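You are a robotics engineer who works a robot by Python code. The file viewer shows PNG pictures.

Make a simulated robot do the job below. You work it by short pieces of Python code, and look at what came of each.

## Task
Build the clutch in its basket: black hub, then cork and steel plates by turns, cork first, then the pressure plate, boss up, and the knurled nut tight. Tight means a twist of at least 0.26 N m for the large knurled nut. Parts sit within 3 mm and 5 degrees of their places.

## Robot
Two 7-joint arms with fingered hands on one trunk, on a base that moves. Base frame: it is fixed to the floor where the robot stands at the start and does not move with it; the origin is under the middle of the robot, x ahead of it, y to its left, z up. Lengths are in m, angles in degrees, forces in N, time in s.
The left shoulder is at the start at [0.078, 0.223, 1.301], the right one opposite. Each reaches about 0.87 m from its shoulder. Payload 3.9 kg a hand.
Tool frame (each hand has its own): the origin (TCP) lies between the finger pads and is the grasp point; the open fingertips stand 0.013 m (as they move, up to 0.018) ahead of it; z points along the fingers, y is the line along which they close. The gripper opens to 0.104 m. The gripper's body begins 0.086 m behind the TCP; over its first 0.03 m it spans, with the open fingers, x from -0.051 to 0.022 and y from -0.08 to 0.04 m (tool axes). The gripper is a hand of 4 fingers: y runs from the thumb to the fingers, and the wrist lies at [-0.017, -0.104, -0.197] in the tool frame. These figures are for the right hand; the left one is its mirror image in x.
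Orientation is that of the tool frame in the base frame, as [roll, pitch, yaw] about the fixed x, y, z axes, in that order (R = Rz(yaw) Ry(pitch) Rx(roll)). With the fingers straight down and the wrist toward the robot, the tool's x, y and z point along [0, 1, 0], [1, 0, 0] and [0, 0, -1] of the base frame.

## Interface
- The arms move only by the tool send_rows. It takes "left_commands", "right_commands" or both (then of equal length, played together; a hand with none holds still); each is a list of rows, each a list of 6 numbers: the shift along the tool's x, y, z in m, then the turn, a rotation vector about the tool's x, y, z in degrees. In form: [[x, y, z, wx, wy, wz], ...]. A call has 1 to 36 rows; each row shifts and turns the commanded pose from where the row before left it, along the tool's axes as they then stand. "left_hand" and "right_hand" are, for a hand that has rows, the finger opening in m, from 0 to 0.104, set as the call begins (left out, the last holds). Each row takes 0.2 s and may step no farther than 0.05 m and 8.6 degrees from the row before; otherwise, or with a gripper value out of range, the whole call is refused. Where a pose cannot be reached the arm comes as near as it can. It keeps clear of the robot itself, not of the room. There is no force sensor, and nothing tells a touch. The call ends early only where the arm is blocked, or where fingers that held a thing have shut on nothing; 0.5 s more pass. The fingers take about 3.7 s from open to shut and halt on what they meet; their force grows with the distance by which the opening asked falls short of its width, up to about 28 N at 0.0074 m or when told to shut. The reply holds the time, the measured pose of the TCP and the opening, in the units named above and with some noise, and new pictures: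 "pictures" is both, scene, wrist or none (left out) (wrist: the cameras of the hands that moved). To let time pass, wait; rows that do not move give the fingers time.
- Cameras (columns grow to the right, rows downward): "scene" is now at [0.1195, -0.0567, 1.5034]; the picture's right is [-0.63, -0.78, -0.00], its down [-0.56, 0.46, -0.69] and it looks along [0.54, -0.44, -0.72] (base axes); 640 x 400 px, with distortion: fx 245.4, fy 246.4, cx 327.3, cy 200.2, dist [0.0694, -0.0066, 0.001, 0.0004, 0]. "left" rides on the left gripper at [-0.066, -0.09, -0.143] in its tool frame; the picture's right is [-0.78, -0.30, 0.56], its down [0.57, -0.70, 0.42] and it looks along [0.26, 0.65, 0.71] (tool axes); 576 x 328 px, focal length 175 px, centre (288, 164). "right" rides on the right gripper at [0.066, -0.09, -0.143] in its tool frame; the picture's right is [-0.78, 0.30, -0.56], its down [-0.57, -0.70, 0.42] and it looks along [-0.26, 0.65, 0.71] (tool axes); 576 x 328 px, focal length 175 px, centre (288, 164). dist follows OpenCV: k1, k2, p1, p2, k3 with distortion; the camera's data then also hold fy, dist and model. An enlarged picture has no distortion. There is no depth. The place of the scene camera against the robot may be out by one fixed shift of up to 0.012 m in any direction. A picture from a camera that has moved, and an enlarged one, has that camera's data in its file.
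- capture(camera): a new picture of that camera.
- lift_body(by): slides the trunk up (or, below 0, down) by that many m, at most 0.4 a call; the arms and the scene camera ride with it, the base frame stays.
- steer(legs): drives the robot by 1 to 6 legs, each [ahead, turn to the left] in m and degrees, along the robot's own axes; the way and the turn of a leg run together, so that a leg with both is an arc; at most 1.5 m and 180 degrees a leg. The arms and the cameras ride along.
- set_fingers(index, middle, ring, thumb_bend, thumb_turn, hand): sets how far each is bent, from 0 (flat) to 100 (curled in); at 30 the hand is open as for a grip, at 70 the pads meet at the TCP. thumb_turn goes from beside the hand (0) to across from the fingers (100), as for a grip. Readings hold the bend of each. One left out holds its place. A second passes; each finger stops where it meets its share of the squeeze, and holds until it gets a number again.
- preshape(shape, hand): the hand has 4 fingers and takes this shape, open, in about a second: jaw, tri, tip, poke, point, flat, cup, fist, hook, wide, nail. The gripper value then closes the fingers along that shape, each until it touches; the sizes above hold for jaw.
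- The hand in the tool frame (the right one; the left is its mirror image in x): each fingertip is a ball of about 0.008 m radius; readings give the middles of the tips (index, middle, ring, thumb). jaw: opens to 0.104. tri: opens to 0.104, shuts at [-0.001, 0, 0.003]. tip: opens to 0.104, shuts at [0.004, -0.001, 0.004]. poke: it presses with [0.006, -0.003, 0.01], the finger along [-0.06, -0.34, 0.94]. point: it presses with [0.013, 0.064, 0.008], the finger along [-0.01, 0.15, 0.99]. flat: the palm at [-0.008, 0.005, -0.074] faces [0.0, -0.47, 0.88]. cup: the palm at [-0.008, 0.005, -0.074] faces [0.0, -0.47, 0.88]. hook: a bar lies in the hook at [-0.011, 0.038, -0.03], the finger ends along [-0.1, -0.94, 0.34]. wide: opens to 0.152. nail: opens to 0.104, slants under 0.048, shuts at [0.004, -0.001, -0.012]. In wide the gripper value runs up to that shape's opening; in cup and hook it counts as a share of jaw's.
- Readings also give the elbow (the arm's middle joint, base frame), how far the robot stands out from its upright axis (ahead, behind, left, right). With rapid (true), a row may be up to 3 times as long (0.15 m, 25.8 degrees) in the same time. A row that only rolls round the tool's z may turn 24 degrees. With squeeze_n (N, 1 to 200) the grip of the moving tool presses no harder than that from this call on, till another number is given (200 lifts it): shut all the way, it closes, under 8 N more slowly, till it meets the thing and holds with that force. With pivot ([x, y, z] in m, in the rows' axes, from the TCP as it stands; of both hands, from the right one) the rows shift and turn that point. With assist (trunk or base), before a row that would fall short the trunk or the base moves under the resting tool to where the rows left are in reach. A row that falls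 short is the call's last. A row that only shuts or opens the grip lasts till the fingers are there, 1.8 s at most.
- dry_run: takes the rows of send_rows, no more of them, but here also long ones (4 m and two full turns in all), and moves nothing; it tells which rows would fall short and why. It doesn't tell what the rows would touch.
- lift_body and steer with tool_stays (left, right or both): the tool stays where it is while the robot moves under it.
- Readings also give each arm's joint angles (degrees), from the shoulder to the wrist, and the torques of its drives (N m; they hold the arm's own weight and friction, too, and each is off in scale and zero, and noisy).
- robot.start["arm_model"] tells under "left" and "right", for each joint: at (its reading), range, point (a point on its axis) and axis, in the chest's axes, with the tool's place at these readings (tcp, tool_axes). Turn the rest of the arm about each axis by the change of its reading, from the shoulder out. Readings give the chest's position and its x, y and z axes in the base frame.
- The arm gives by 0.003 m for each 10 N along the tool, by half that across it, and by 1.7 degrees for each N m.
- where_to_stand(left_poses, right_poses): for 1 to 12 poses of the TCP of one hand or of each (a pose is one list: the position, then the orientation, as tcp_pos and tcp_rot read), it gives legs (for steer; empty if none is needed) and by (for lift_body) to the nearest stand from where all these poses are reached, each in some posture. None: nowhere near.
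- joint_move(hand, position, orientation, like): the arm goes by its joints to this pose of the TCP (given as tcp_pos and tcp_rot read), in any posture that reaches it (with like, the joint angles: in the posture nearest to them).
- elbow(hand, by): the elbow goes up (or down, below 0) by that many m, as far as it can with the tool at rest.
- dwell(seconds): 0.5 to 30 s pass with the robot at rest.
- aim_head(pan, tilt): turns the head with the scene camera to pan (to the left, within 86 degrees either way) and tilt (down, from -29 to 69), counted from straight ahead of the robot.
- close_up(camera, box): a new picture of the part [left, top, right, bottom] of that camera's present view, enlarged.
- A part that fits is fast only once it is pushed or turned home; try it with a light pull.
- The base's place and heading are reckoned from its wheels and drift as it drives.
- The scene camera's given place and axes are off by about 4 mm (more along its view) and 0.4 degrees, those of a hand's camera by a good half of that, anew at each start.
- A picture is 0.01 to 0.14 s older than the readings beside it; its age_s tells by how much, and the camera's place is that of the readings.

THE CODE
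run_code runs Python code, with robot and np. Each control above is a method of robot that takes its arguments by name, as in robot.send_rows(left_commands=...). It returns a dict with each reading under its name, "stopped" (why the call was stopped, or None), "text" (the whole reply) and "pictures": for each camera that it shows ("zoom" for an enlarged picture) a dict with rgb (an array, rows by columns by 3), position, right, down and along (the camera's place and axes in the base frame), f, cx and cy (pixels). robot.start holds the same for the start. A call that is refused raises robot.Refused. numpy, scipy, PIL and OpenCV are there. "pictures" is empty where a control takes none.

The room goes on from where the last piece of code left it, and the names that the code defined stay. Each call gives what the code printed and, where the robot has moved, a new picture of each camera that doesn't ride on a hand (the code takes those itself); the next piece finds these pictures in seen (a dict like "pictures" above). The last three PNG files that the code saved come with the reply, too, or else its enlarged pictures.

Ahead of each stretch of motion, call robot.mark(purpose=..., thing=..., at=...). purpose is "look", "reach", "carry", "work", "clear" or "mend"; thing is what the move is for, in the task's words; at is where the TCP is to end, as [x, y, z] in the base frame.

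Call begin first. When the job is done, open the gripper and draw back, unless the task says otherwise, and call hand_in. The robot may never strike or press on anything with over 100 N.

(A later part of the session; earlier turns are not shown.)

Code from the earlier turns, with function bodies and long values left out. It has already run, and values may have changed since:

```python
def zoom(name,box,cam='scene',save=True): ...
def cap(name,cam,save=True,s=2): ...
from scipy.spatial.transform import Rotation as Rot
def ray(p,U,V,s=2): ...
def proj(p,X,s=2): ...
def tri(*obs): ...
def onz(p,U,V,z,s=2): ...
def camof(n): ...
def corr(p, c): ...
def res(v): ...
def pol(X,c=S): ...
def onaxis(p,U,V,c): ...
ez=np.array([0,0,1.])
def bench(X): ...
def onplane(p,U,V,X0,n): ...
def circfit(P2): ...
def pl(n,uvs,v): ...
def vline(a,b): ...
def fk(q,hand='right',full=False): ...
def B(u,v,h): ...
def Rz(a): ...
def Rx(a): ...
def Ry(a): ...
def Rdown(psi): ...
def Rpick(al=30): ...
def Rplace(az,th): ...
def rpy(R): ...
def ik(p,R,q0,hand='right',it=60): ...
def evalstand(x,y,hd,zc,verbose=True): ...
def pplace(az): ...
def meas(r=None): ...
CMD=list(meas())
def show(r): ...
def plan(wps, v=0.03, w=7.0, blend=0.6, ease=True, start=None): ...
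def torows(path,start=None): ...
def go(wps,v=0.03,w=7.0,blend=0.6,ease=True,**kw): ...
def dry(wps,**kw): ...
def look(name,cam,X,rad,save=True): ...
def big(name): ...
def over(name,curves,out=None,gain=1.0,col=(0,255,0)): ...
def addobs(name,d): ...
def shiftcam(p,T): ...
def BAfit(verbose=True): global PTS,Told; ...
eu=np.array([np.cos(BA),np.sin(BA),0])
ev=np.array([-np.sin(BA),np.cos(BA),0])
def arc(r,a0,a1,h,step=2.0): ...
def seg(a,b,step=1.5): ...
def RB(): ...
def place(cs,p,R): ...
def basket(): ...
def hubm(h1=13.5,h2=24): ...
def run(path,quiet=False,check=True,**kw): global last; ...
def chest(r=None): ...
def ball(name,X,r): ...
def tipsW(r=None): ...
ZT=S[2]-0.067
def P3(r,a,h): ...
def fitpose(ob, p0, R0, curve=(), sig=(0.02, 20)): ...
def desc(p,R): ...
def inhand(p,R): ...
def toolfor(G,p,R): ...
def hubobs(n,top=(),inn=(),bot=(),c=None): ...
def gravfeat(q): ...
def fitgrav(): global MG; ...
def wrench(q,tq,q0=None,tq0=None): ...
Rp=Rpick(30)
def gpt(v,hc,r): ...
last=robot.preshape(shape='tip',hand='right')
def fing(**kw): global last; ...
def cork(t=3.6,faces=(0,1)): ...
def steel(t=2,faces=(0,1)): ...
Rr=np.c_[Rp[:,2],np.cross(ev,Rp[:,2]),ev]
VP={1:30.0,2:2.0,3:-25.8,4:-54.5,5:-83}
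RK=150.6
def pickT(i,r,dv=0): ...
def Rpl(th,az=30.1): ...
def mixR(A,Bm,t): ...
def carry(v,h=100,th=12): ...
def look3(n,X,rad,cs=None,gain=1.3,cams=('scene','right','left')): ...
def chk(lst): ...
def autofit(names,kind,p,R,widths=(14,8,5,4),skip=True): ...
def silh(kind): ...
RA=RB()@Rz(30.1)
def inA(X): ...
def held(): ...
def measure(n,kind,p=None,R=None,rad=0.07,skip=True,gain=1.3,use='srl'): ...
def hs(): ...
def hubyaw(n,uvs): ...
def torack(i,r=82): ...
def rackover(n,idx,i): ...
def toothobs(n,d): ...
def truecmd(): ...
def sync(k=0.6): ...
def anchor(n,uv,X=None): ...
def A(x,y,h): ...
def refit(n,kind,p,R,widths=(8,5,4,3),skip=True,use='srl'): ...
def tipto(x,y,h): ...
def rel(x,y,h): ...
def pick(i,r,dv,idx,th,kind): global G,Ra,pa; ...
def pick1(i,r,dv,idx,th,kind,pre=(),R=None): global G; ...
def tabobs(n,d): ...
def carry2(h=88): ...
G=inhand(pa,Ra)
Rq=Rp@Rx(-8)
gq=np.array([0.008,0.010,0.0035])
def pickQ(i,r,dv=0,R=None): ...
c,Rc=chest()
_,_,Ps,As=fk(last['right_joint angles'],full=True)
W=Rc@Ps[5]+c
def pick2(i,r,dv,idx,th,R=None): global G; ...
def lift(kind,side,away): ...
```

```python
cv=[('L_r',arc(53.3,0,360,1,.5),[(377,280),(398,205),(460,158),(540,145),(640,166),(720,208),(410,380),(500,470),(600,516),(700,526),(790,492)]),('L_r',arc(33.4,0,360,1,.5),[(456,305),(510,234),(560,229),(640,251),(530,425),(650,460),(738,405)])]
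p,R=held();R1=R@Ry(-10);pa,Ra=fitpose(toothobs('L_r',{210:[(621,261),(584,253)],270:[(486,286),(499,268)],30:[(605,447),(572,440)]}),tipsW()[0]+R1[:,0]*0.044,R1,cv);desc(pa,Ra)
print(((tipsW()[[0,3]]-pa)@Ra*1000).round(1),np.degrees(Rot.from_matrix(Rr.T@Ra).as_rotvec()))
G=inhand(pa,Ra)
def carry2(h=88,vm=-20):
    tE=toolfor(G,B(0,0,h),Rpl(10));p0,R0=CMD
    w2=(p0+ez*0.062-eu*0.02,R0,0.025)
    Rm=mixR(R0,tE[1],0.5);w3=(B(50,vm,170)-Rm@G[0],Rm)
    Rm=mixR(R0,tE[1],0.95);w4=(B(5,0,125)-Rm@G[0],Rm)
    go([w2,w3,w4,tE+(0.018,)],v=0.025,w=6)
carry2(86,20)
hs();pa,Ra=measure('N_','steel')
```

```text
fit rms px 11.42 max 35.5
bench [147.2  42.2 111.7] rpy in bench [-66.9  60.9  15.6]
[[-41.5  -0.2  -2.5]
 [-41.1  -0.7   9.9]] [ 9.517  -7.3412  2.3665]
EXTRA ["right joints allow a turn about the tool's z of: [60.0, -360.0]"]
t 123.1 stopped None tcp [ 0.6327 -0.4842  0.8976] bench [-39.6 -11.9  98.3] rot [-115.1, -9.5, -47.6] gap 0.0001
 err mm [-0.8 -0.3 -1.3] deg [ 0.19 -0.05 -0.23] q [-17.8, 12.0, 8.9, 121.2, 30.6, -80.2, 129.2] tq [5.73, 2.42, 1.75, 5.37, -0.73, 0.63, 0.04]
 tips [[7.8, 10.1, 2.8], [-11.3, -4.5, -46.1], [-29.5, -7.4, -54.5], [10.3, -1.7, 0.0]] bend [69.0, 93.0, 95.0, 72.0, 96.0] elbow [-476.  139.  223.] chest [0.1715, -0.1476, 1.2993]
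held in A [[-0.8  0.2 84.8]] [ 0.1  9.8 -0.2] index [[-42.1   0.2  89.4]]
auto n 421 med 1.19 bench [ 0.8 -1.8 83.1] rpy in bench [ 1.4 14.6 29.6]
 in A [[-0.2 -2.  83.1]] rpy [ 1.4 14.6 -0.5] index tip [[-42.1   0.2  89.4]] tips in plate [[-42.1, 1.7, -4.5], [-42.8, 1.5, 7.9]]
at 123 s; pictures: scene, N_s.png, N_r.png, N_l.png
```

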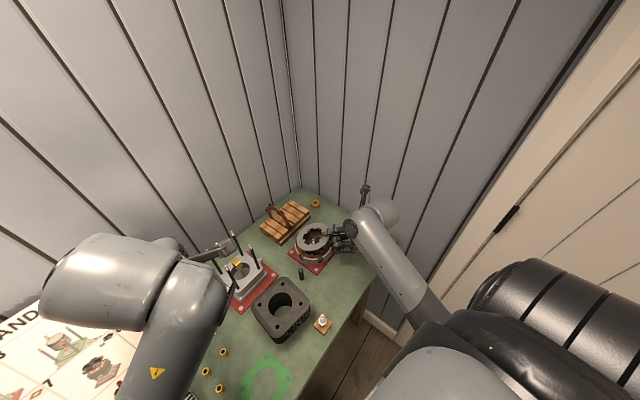

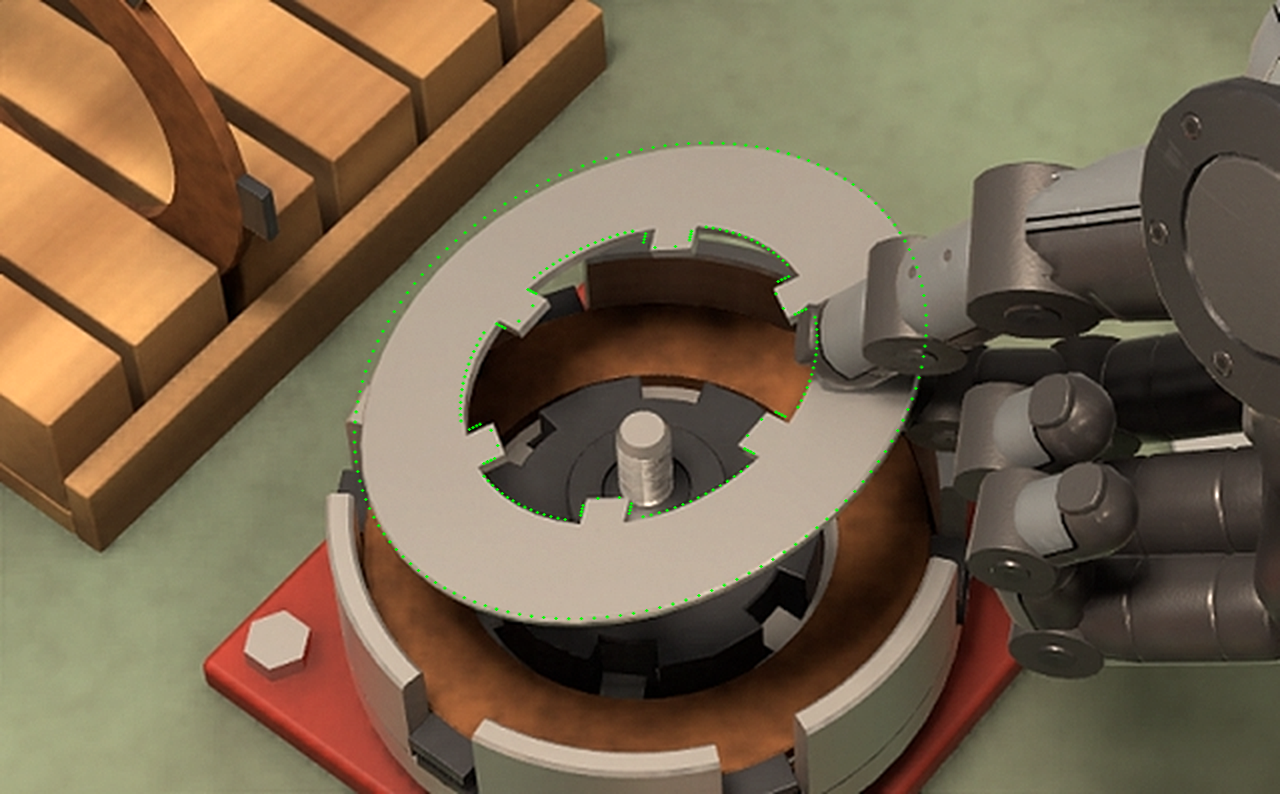

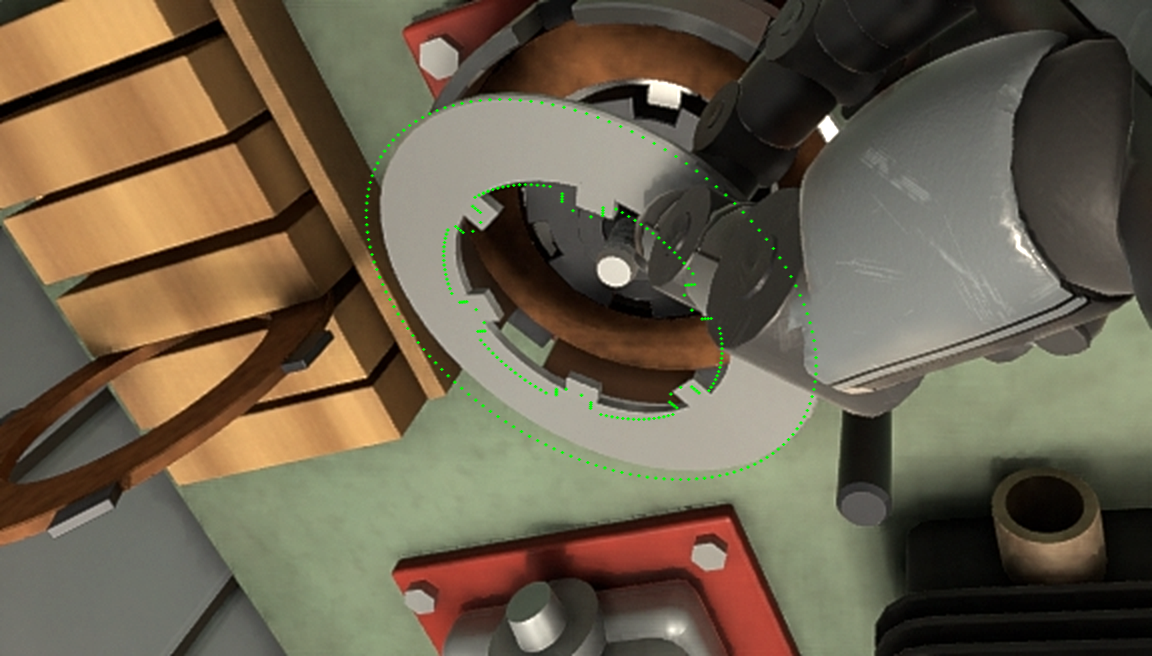

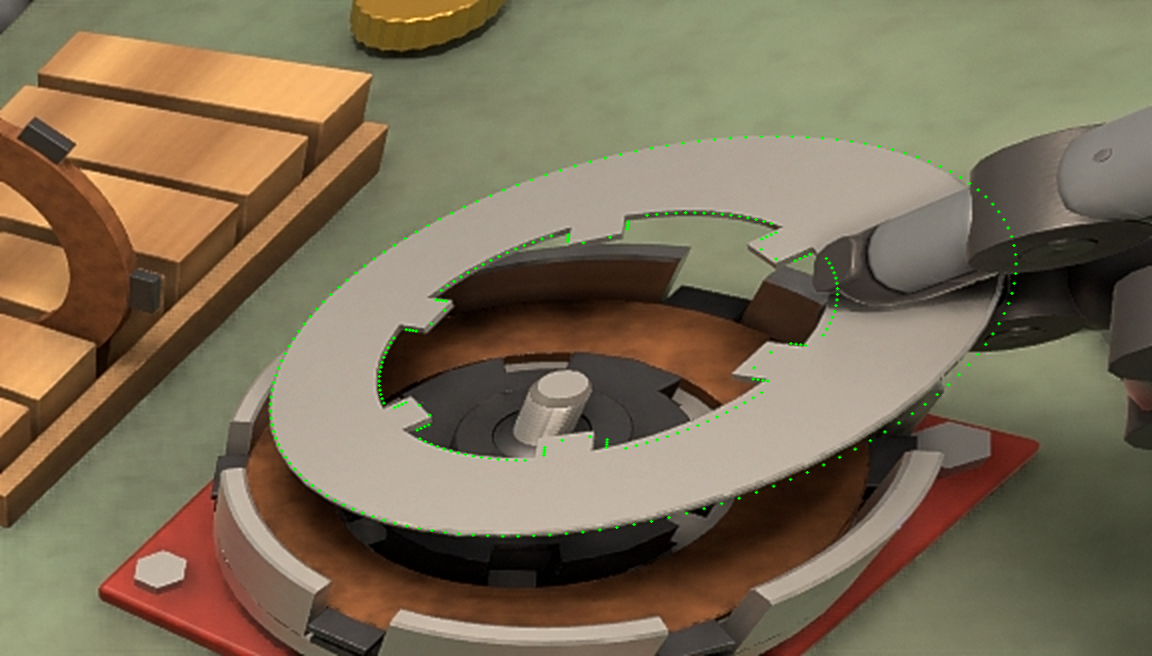

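```python
anchor('N_s',(643,429));anchor('N_r',(614.5,271));anchor('N_l',(563,384))
pa,Ra=refit('N_','steel',pa,Ra,widths=(10,6,4,3))
print('DIP l',((onplane('N_l',1022,330,pa+Ra[:,2]*-0.010,Ra[:,2])-pa)@Ra*1000).round(1),'DIP r',((onplane('N_r',716,116,pa+Ra[:,2]*-0.008,Ra[:,2])-pa)@Ra*1000).round(1))
G=inhand(pa,Ra);sync(0.8)
go([toolfor(G,A(0.3,0,76),Rpl(12.5,31.3)),toolfor(G,A(0.3,0,61),Rpl(12,31.3))],v=0.006)
hs();pa,Ra=measure('O_','steel')
```

```text
N_s shift [ 0.5  0.7 -0.4]
N_r shift [ 1.3 -1.2  0.7]
N_l shift [-0.6  1.5 -1. ]
auto n 596 med 0.97 bench [ 0.9 -1.7 81.4] rpy in bench [ 1.7 16.  28.9]
 in A [[-0.1 -1.9 81.4]] rpy [ 1.7 16.  -1.2] index tip [[-42.1   0.2  89.4]] tips in plate [[-42.6, 1.1, -4.0], [-43.6, 1.0, 8.4]]
DIP l [-55.4   8.9 -10. ] DIP r [-57. -10.  -8.]
cmd - meas at tips (mm) [[0.7, -0.1, 0.8], [0.9, -0.3, 1.2], [0.5, 0.6, 1.1], [0.3, 0.3, 1.1]]
EXTRA ["right joints allow a turn about the tool's z of: [80.0, -360.0]"]
t 124.6 stopped None tcp [ 0.6309 -0.4849  0.8736] bench [-41.6 -12.2  74.3] rot [-111.2, -11.2, -45.4] gap 0.0001
 err mm [-0.7 -0.1 -0.4] deg [-0.14  0.09  0.12] q [-20.3, 13.5, 8.9, 117.7, 36.2, -72.1, 123.2] tq [5.14, 2.44, 2.31, 5.52, -0.46, 0.64, -0.02]
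 tips [[7.8, 10.1, 2.8], [-11.3, -4.5, -46.1], [-29.5, -7.4, -54.5], [10.3, -1.7, 0.0]] bend [69.0, 93.0, 95.0, 72.0, 96.0] elbow [-491.  135.  229.] chest [0.1715, -0.1478, 1.2989]
held in A [[-0.3  0.5 60.5]] [-0.  12.2  1.3] index [[-42.8   0.6  65.6]]
auto n 444 med 1.24 bench [-0.8  0.6 62.8] rpy in bench [-0.6 11.5 31. ]
 in A [[-0.4  0.9 62.8]] rpy [-0.6 11.5  0.9] index tip [[-42.8   0.6  65.6]] tips in plate [[-42.1, 0.4, -5.7], [-42.9, 0.2, 6.6]]
at 125 s; pictures: scene, O_s.png, O_r.png, O_l.png
```

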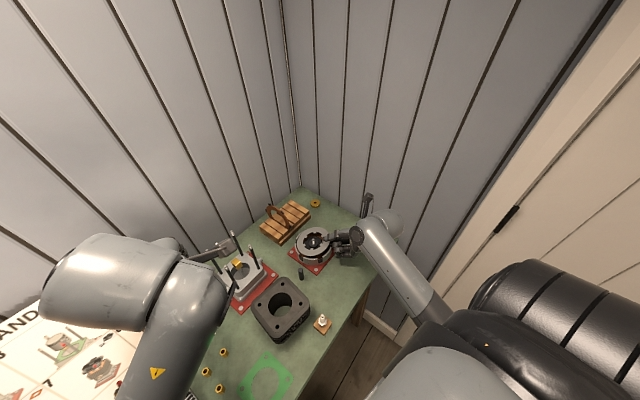

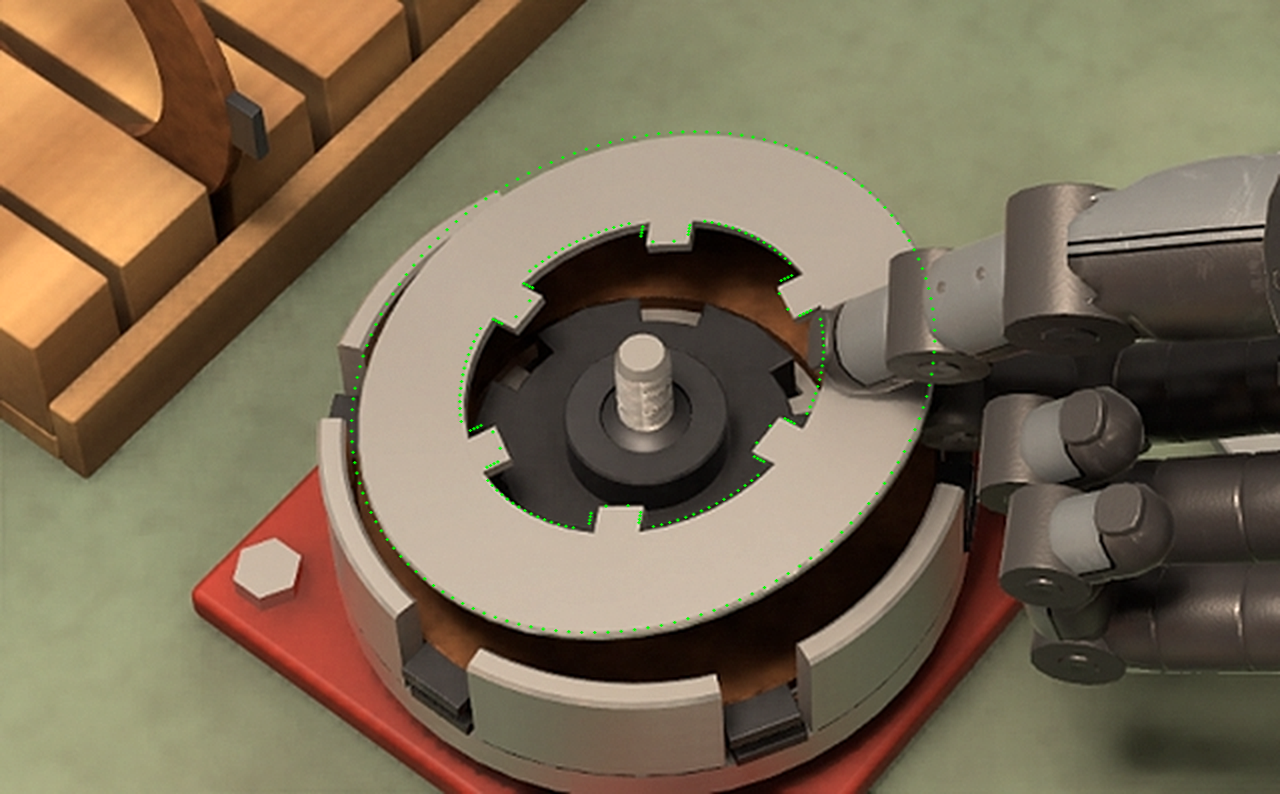

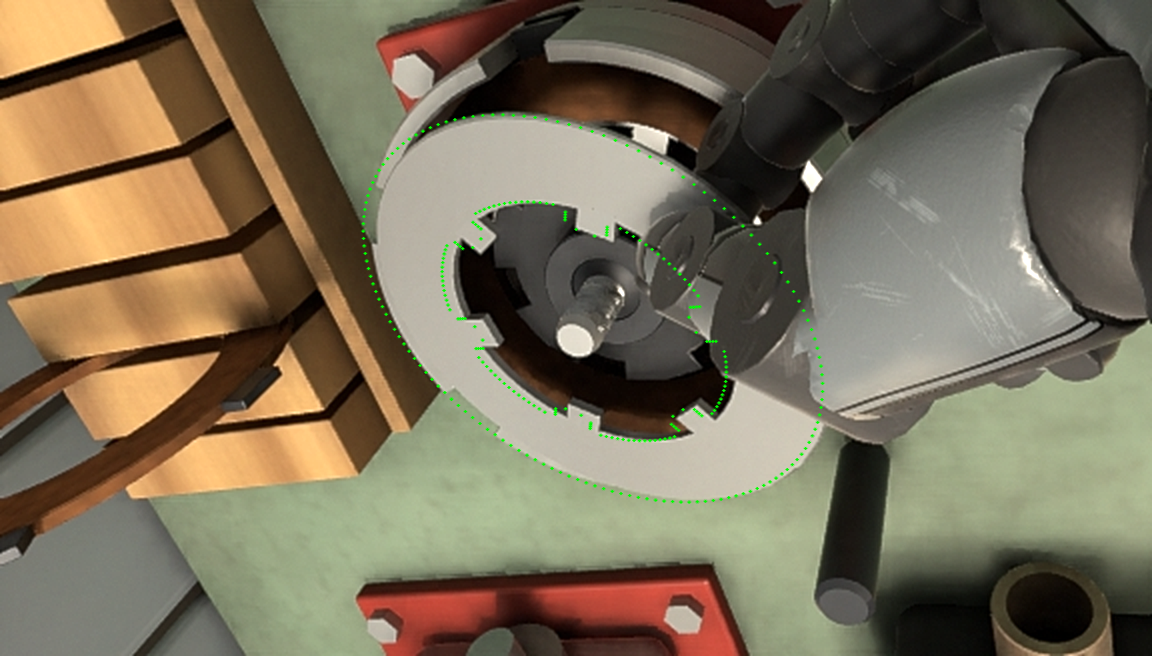

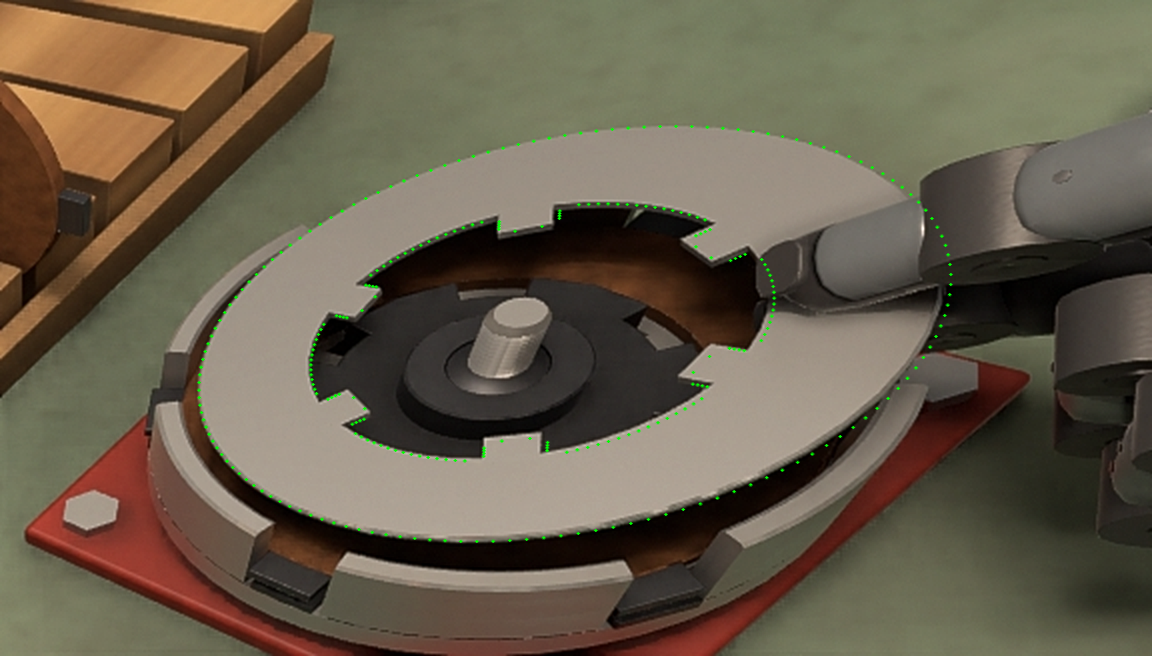

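```python
anchor('O_s',(641.5,353));anchor('O_r',(574.5,340));anchor('O_l',(520,314))
pa,Ra=refit('O_','steel',pa,Ra);G=inhand(pa,Ra);sync(0.5)
go([toolfor(G,A(0.4,0,58),Rpl(12,31.2))+(0.003,),toolfor(G,A(0.4,0,45.3),Rpl(11.5,31.2))],v=0.004);hs()
for c in('scene','right','left'):
    n='P_'+c[0];look(n,c,A(-10,0,42),0.06,save=False);over(n,[],gain=1.4)
```

```text
O_s shift [ 0.3  0.4 -0.2]
O_r shift [ 0.2 -1.3 -0.1]
O_l shift [-0.8  1.  -0.6]
auto n 508 med 0.95 bench [-1.2  1.  62.5] rpy in bench [-0.3 11.  29.2]
 in A [[-0.5  1.4 62.5]] rpy [-0.3 11.  -0.9] index tip [[-42.8   0.6  65.6]] tips in plate [[-42.1, -1.5, -5.0], [-42.8, -1.6, 7.3]]
cmd - meas at tips (mm) [[1.2, -0.2, 0.3], [1.0, -0.4, 0.4], [0.7, 0.5, 0.3], [0.7, 0.0, 0.4]]
EXTRA ["right joints allow a turn about the tool's z of: [80.0, -360.0]"]
t 126.2 stopped None tcp [ 0.6335 -0.4865  0.8659] bench [-39.4 -14.3  66.6] rot [-111.7, -12.0, -43.1] gap 0.0001
 err mm [0.  0.  9.1] deg [-0.73 -0.8   0.21] q [-19.1, 14.6, 8.9, 114.8, 37.5, -71.0, 120.2] tq [-1.08, 2.17, 0.62, -0.28, -0.72, -1.2, 0.14]
 tips [[6.8, 7.7, 2.9], [-11.3, -4.5, -46.1], [-29.5, -7.4, -54.5], [7.9, -3.2, 2.1]] bend [70.0, 93.0, 95.0, 70.0, 97.0] elbow [-485.  127.  227.] chest [0.1705, -0.1458, 1.3005]
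Traceback (most recent call last):
  File "code78", line 3, in <module>
    go([toolfor(G,A(0.4,0,58),Rpl(12,31.2))+(0.003,),toolfor(G,A(0.4,0,45.3),Rpl(11.5,31.2))],v=0.004);hs()
    ~~^^^^^^^^^^^^^^^^^^^^^^^^^^^^^^^^^^^^^^^^^^^^^^^^^^^^^^^^^^^^^^^^^^^^^^^^^^^^^^^^^^^^^^^^^^^^^^^^
  File "code16", line 43, in go
    def go(wps,v=0.03,w=7.0,blend=0.6,ease=True,**kw): return run(plan(wps,v,w,blend,ease),**kw)
                                                              ~~~^^^^^^^^^^^^^^^^^^^^^^^^^^^^^^^
  File "code20", line 14, in run
    CMD[:]=meas(r);raise Exception('stopped or short: %s'%r['stopped'])
                   ^^^^^^^^^^^^^^^^^^^^^^^^^^^^^^^^^^^^^^^^^^^^^^^^^^^^
Exception: stopped or short: None
at 126 s; pictures: scene
```

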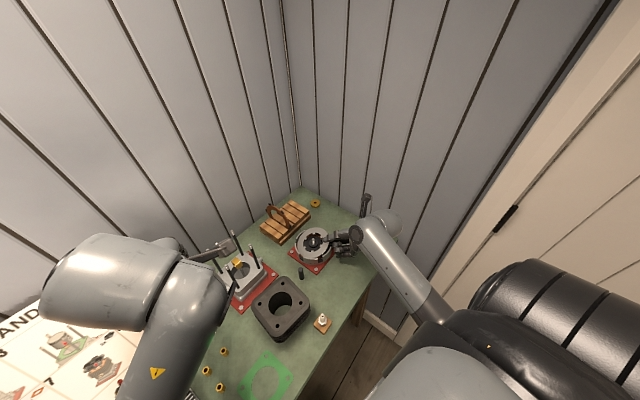

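```python
hs();truecmd()
for c in('scene','right','left'):
    n='P_'+c[0];look(n,c,A(-15,0,46),0.06,save=False);over(n,[],gain=1.8)
```

```text
held in A [[ 0.5 -0.1 54.6]] [-1.1 11.4  1.1] index [[-40.8  -1.   59.9]]
cmd - meas at tips (mm) [[0.7, 0.0, -8.3], [1.1, -0.4, -8.3], [0.6, 0.5, -8.2], [0.1, -0.3, -7.0]]
at 126 s; pictures: scene, P_s.png, P_r.png, P_l.png
```

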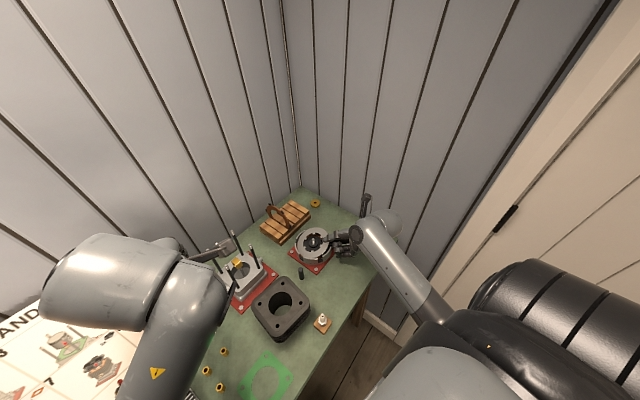

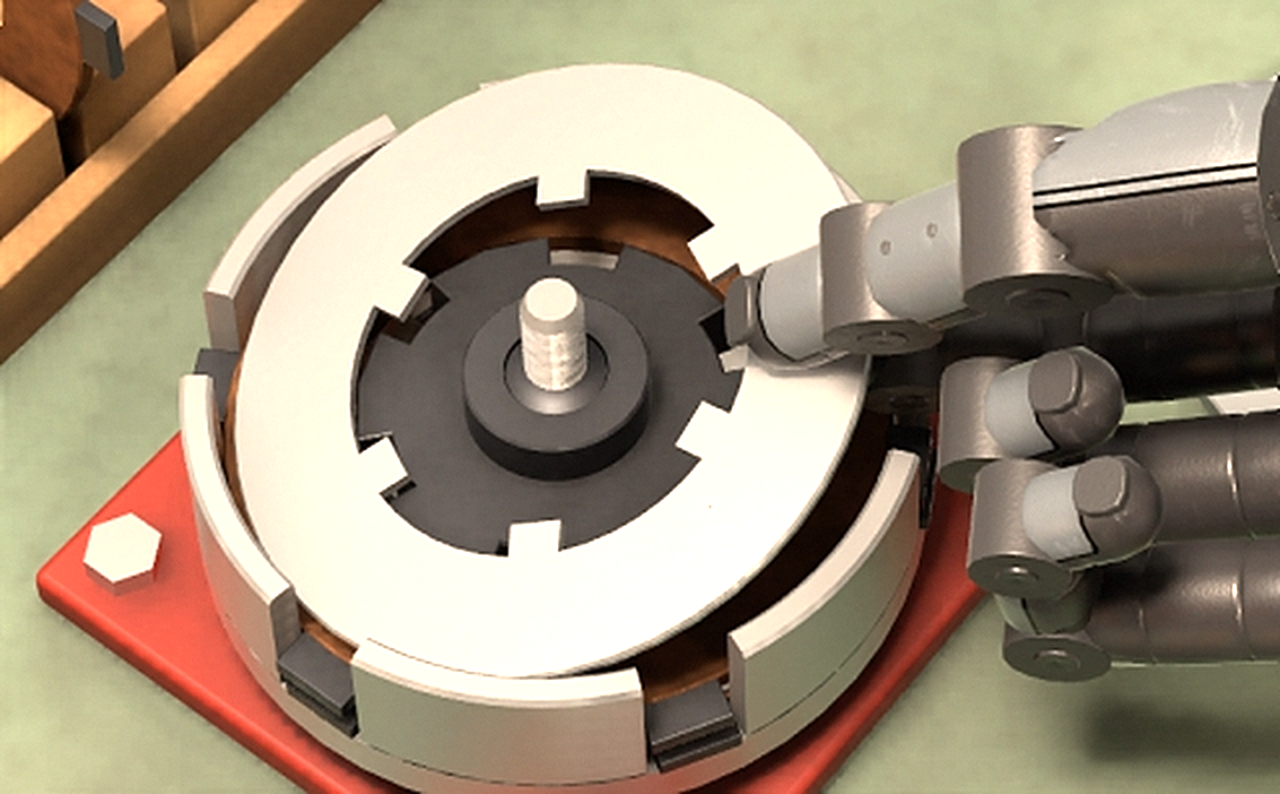

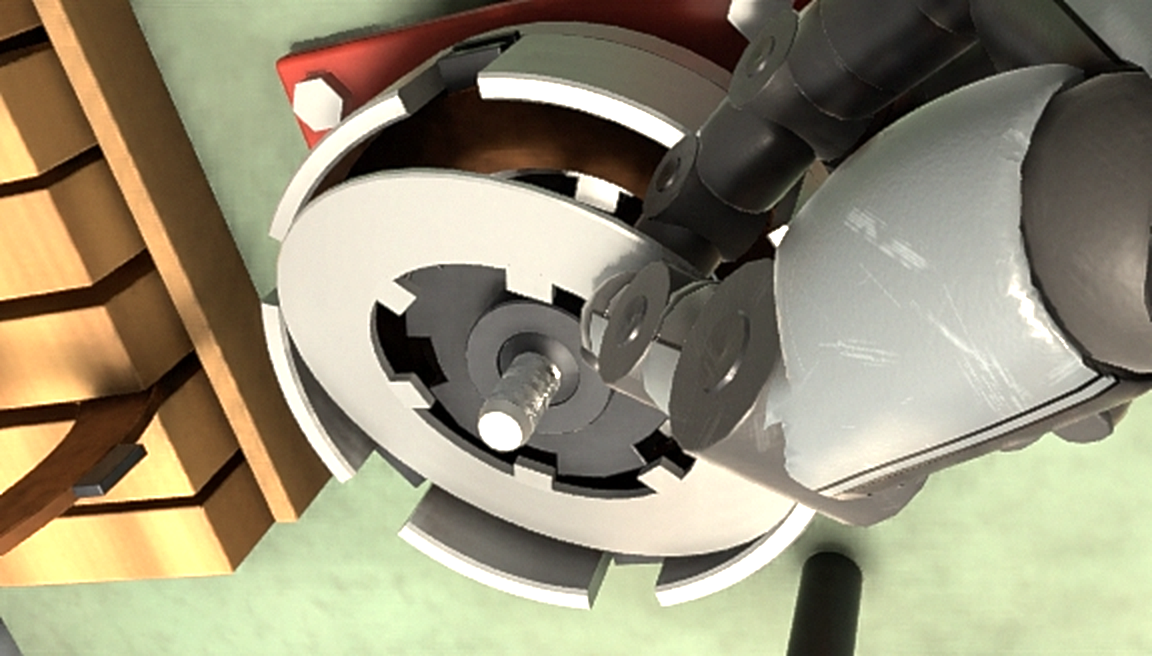

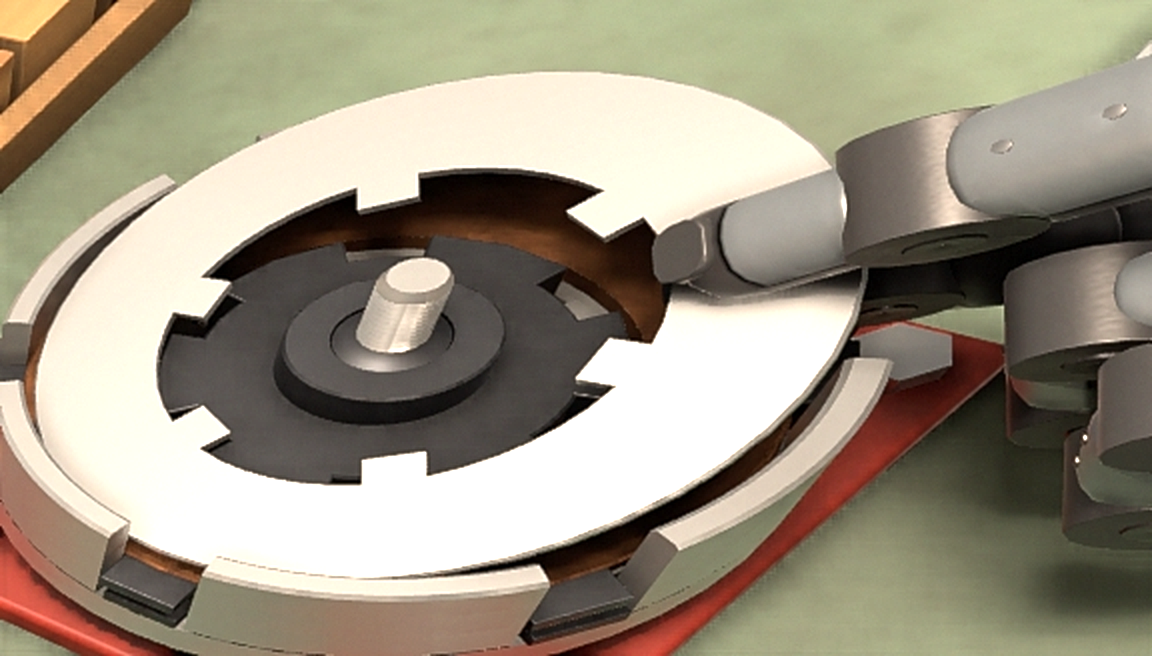

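```python
anchor('P_s',(551,300));anchor('P_r',(501,430.5));anchor('P_l',(417,274))
o=toothobs('P_s',{270:[(583,199),(536,205)],330:[(426,275),(401,315)],30:[(386,434),(407,477)],90:[(511,523),(560,518)],150:[(674,444),(701,401)],210:[(709,279),(688,244)]})
o+=toothobs('P_r',{210:[(550,307),(507,289)],270:[(416,297),(401,316)]})
o+=toothobs('P_l',{90:[(361,459),(426,451)],270:[(419,199),(357,209)],30:[(203,404),(230,434)],150:[(575,378),(610,337)],210:[(603,238),(566,211)]})
pa,Ra=fitpose(o,A(0,0,52),Rpl(15));print(inA(pa),rpy(RA.T@Ra))
pa,Ra=refit('P_','steel',pa,Ra,widths=(4,3))
for h in(54,56,58): print(h,inA(onz('P_l',900,307,ZT+(h-1.5)/1000)).round(1),inA(onz('P_s',910,405,ZT+(h-1.5)/1000)).round(1),inA(onz('P_r',670,176,ZT+(h+1.5)/1000)).round(1))
```

```text
P_s shift [ 0.1  0.5 -0.3]
P_r shift [-0.1 -2.4 -0.7]
P_l shift [ 0.2  1.4 -1.1]
fit rms px 2.7 max 5.6
[[ 0.6931  1.4103 52.3131]] [-6.301  17.8202  2.8674]
auto n 484 med 0.91 bench [-0.1  1.5 52. ] rpy in bench [-7.  17.3 33.8]
 in A [[ 0.6  1.4 52. ]] rpy [-7.  17.3  3.7] index tip [[-40.8  -1.   59.9]] tips in plate [[-42.0, 0.9, -4.7], [-41.9, 0.7, 6.3]]
54 [[-57.9   1.2  52.5]] [[-56.8   2.6  52.5]] [[-53.  -12.7  55.5]]
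56 [[-57.3   2.6  54.5]] [[-56.9   3.9  54.5]] [[-54.  -13.   57.5]]
58 [[-56.7   4.1  56.5]] [[-57.    5.2  56.5]] [[-55.1 -13.4  59.5]]
at 126 s; pictures: none, as the robot has not moved
```

```python
G=inhand(pa,Ra);sync(1.0)
robot.mark(purpose='mend',thing='steel plate',at=list(toolfor(G,A(1.2,0.3,50),Rpl(16.5,30.1))[0]))
go([(meas()[0]+ez*0.001,CMD[1]),toolfor(G,A(1.2,0.3,52.5),Rpl(17,30.1)@Rx(-3)),toolfor(G,A(1.2,0.3,50),Rpl(16.5,30.1)@Rx(-3))],v=0.003,w=2);hs()
for c in('scene','right','left'):
    n='P_'+c[0];look(n,c,A(-15,0,46),0.06,save=False);over(n,[],gain=1.6)
```

```text
cmd - meas at tips (mm) [[0.7, 0.0, -8.3], [1.1, -0.4, -8.3], [0.6, 0.5, -8.2], [0.1, -0.3, -7.0]]
EXTRA ["right joints allow a turn about the tool's z of: [70.0, -360.0]"]
t 128.5 stopped None tcp [ 0.6324 -0.4837  0.8653] bench [-39.8 -11.3  66. ] rot [-111.2, -7.4, -48.4] gap 0.0001
 err mm [-0.8  1.   1.4] deg [ 0.39  0.69 -0.31] q [-18.9, 12.4, 9.3, 115.7, 36.1, -73.6, 126.3] tq [3.89, 2.49, 2.18, 4.71, -0.91, 0.68, 0.07]
 tips [[8.0, 10.5, 3.9], [-11.3, -4.5, -46.1], [-29.5, -7.4, -54.5], [10.2, -0.8, -0.3]] bend [68.0, 93.0, 95.0, 72.0, 96.0] elbow [-482.  140.  225.] chest [0.1711, -0.1477, 1.2988]
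held in A [[ 1.2  1.6 51.1]] [-2.2 16.7 -0.1] index [[-40.5   0.8  55.9]]
at 128 s; pictures: scene, P_s.png, P_r.png, P_l.png
```

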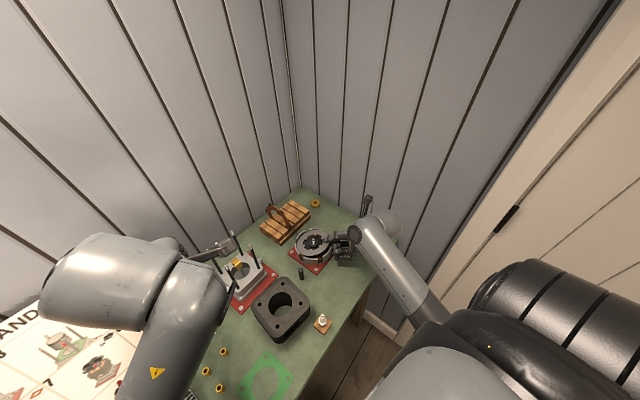

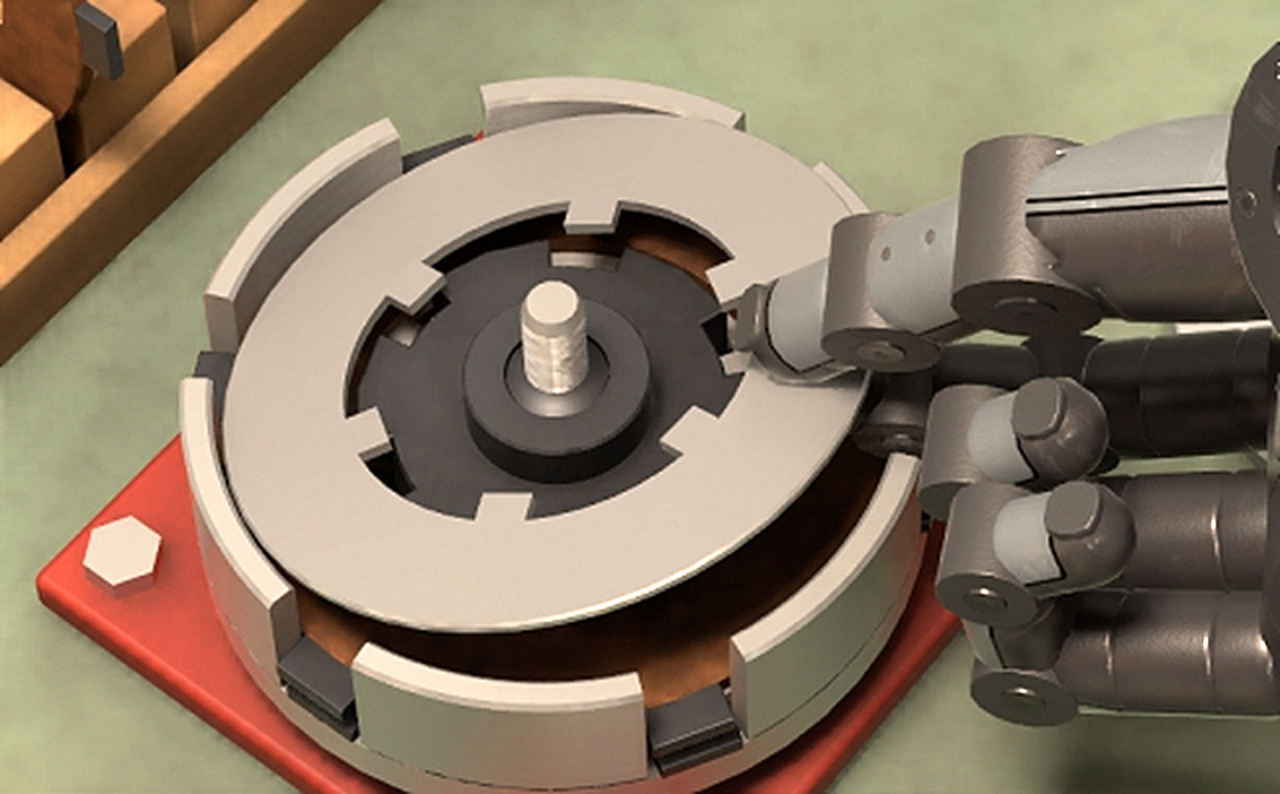

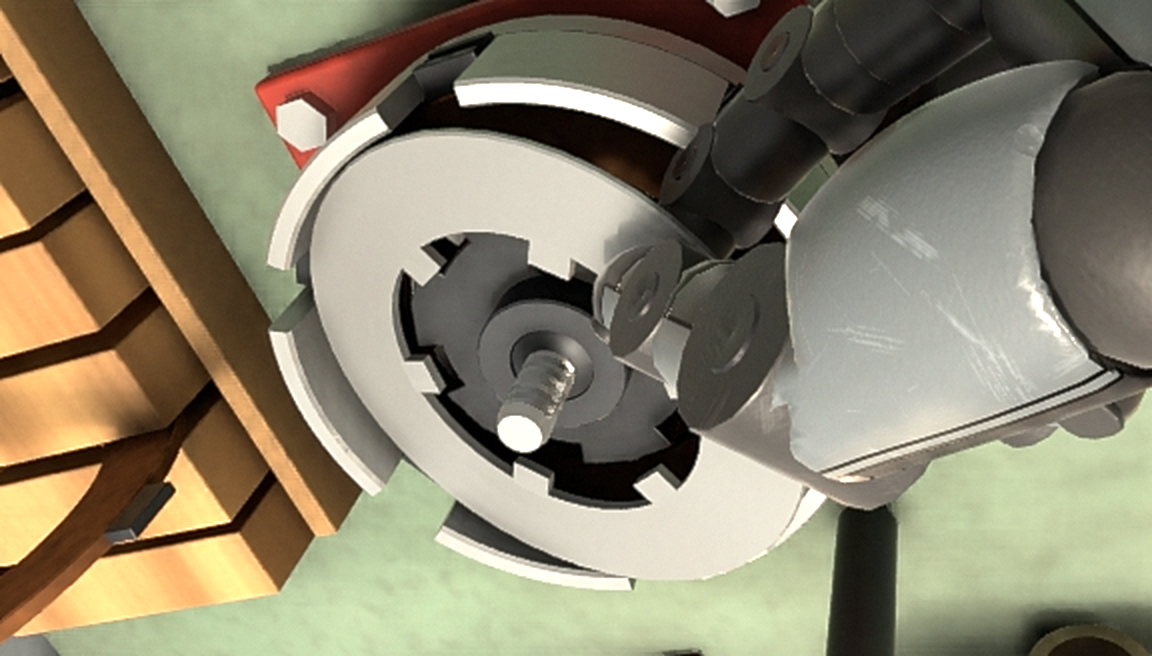

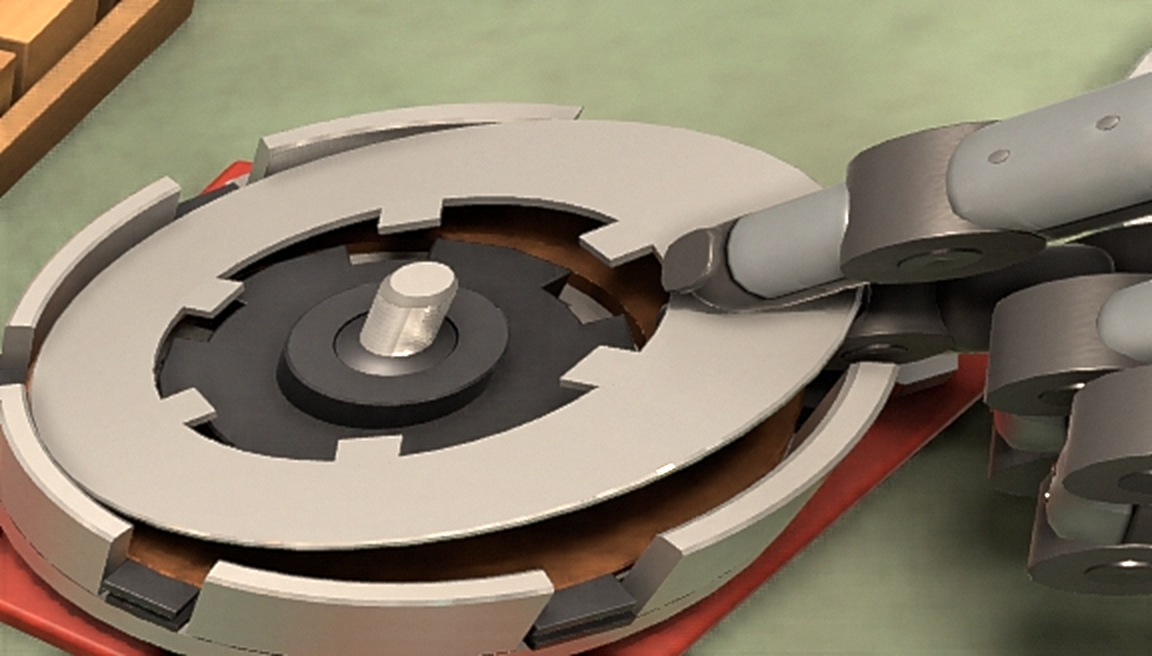

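```python
anchor('P_s',(552,302));anchor('P_r',(519,433.5));anchor('P_l',(422,279))
o=toothobs('P_s',{270:[(612,227),(564,225)],330:[(444,277),(410,307)],30:[(378,406),(390,439)],90:[(481,491),(533,493)],150:[(660,440),(692,405)]})
o+=toothobs('P_r',{210:[(568,280),(528,263)],270:[(440,266),(424,284)]})
o+=toothobs('P_l',{90:[(338,439),(402,434)],270:[(441,218),(378,228)],30:[(196,387),(217,414)],150:[(560,379),(599,345)],210:[(611,261),(579,237)]})
pa,Ra=fitpose(o,A(0,0,52),Rpl(15));print(inA(pa),rpy(RA.T@Ra))
pa,Ra=refit('P_','steel',pa,Ra,widths=(4,3))
for h in(52,54): print(h,inA(onz('P_l',880,350,ZT+(h-1)/1000)).round(1),inA(onz('P_s',900,440,ZT+(h-1)/1000)).round(1),inA(onz('P_r',684,163,ZT+(h+1)/1000)).round(1))
```

```text
P_s shift [ 0.2  0.7 -0.4]
P_r shift [ 1.  -1.5  0.5]
P_l shift [ 0.5  0.8 -0.7]
fit rms px 2.41 max 5.8
[[ 1.0797 -0.5963 50.1902]] [ 7.4493 13.9929 -1.8168]
auto n 630 med 0.65 bench [ 1.1  0.  50.4] rpy in bench [ 6.9 13.7 28.8]
 in A [[ 1.  -0.5 50.4]] rpy [ 6.9 13.7 -1.3] index tip [[-40.5   0.8  55.9]] tips in plate [[-41.6, -0.2, -4.5], [-44.4, 0.6, 7.4]]
52 [[-55.7   7.7  51. ]] [[-55.5   7.8  51. ]] [[-55.5  -9.   53. ]]
54 [[-55.1   9.2  53. ]] [[-55.7   9.1  53. ]] [[-56.5  -9.4  55. ]]
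at 128 s; pictures: none, as the robot has not moved
```

```python
G=inhand(pa,Ra);sync(0.5)
robot.mark(purpose='carry',thing='steel plate',at=list(toolfor(G,A(0.6,0,49.5),Rpl(15,30.6))[0]))
go([toolfor(G,A(0.6,0,49.5),Rpl(15,30.6))],v=0.003,w=3);hs()
robot.mark(purpose='clear',thing='steel plate',at=list(rel(-24,0,0)[0]))
fing(index=67,thumb_bend=68.5)
print(inA(tipsW()[[0,3]]))
for c in('scene','right','left'):
    n='P_'+c[0];look(n,c,A(-15,0,46),0.06,save=False);over(n,[],gain=1.6)
```

```text
cmd - meas at tips (mm) [[0.7, -0.7, -1.9], [0.9, -1.4, -2.1], [0.5, -0.4, -2.1], [1.0, -0.3, -1.2]]
EXTRA ["right joints allow a turn about the tool's z of: [80.0, -360.0]"]
t 130.1 stopped None tcp [ 0.6307 -0.4826  0.8644] bench [-41.2  -9.9  65.1] rot [-112.2, -13.8, -44.5] gap 0.0001
 err mm [-1.4  1.7  0.2] deg [ 0.47 -0.12  0.19] q [-20.9, 12.8, 7.6, 116.6, 33.4, -69.1, 121.4] tq [5.61, 3.3, 3.02, 4.89, -1.21, 1.17, 0.06]
 tips [[8.0, 10.5, 3.9], [-11.3, -4.5, -46.1], [-29.5, -7.4, -54.5], [8.9, -1.2, -0.4]] bend [68.0, 93.0, 95.0, 72.0, 96.0] elbow [-492.  144.  227.] chest [0.171, -0.1477, 1.2988]
held in A [[ 0.9  2.4 50. ]] [ 0.3 14.6  0.8] index [[-40.5   1.7  56.1]]
t 131.4 stopped None tcp [ 0.6308 -0.4824  0.8648] bench [-41.1  -9.7  65.5] rot [-112.2, -13.8, -44.7] gap 0.0052
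 err mm [-1.3  1.9  0.6] deg [ 0.47 -0.13 -0.01] q [-20.8, 12.8, 7.5, 116.7, 33.3, -69.3, 121.5] tq [5.02, 3.13, 3.01, 4.34, -1.17, 1.37, 0.04]
 tips [[8.4, 12.0, 4.5], [-11.3, -4.5, -46.1], [-29.5, -7.4, -54.5], [7.2, -8.5, 0.5]] bend [67.0, 93.0, 95.0, 65.0, 97.0] elbow [-492.  141.  225.] chest [0.1709, -0.1477, 1.2987]
[[-40.3236   0.9778  55.0325]
 [-36.5417   7.197   74.6464]]
at 131 s; pictures: scene, P_s.png, P_r.png, P_l.png
```

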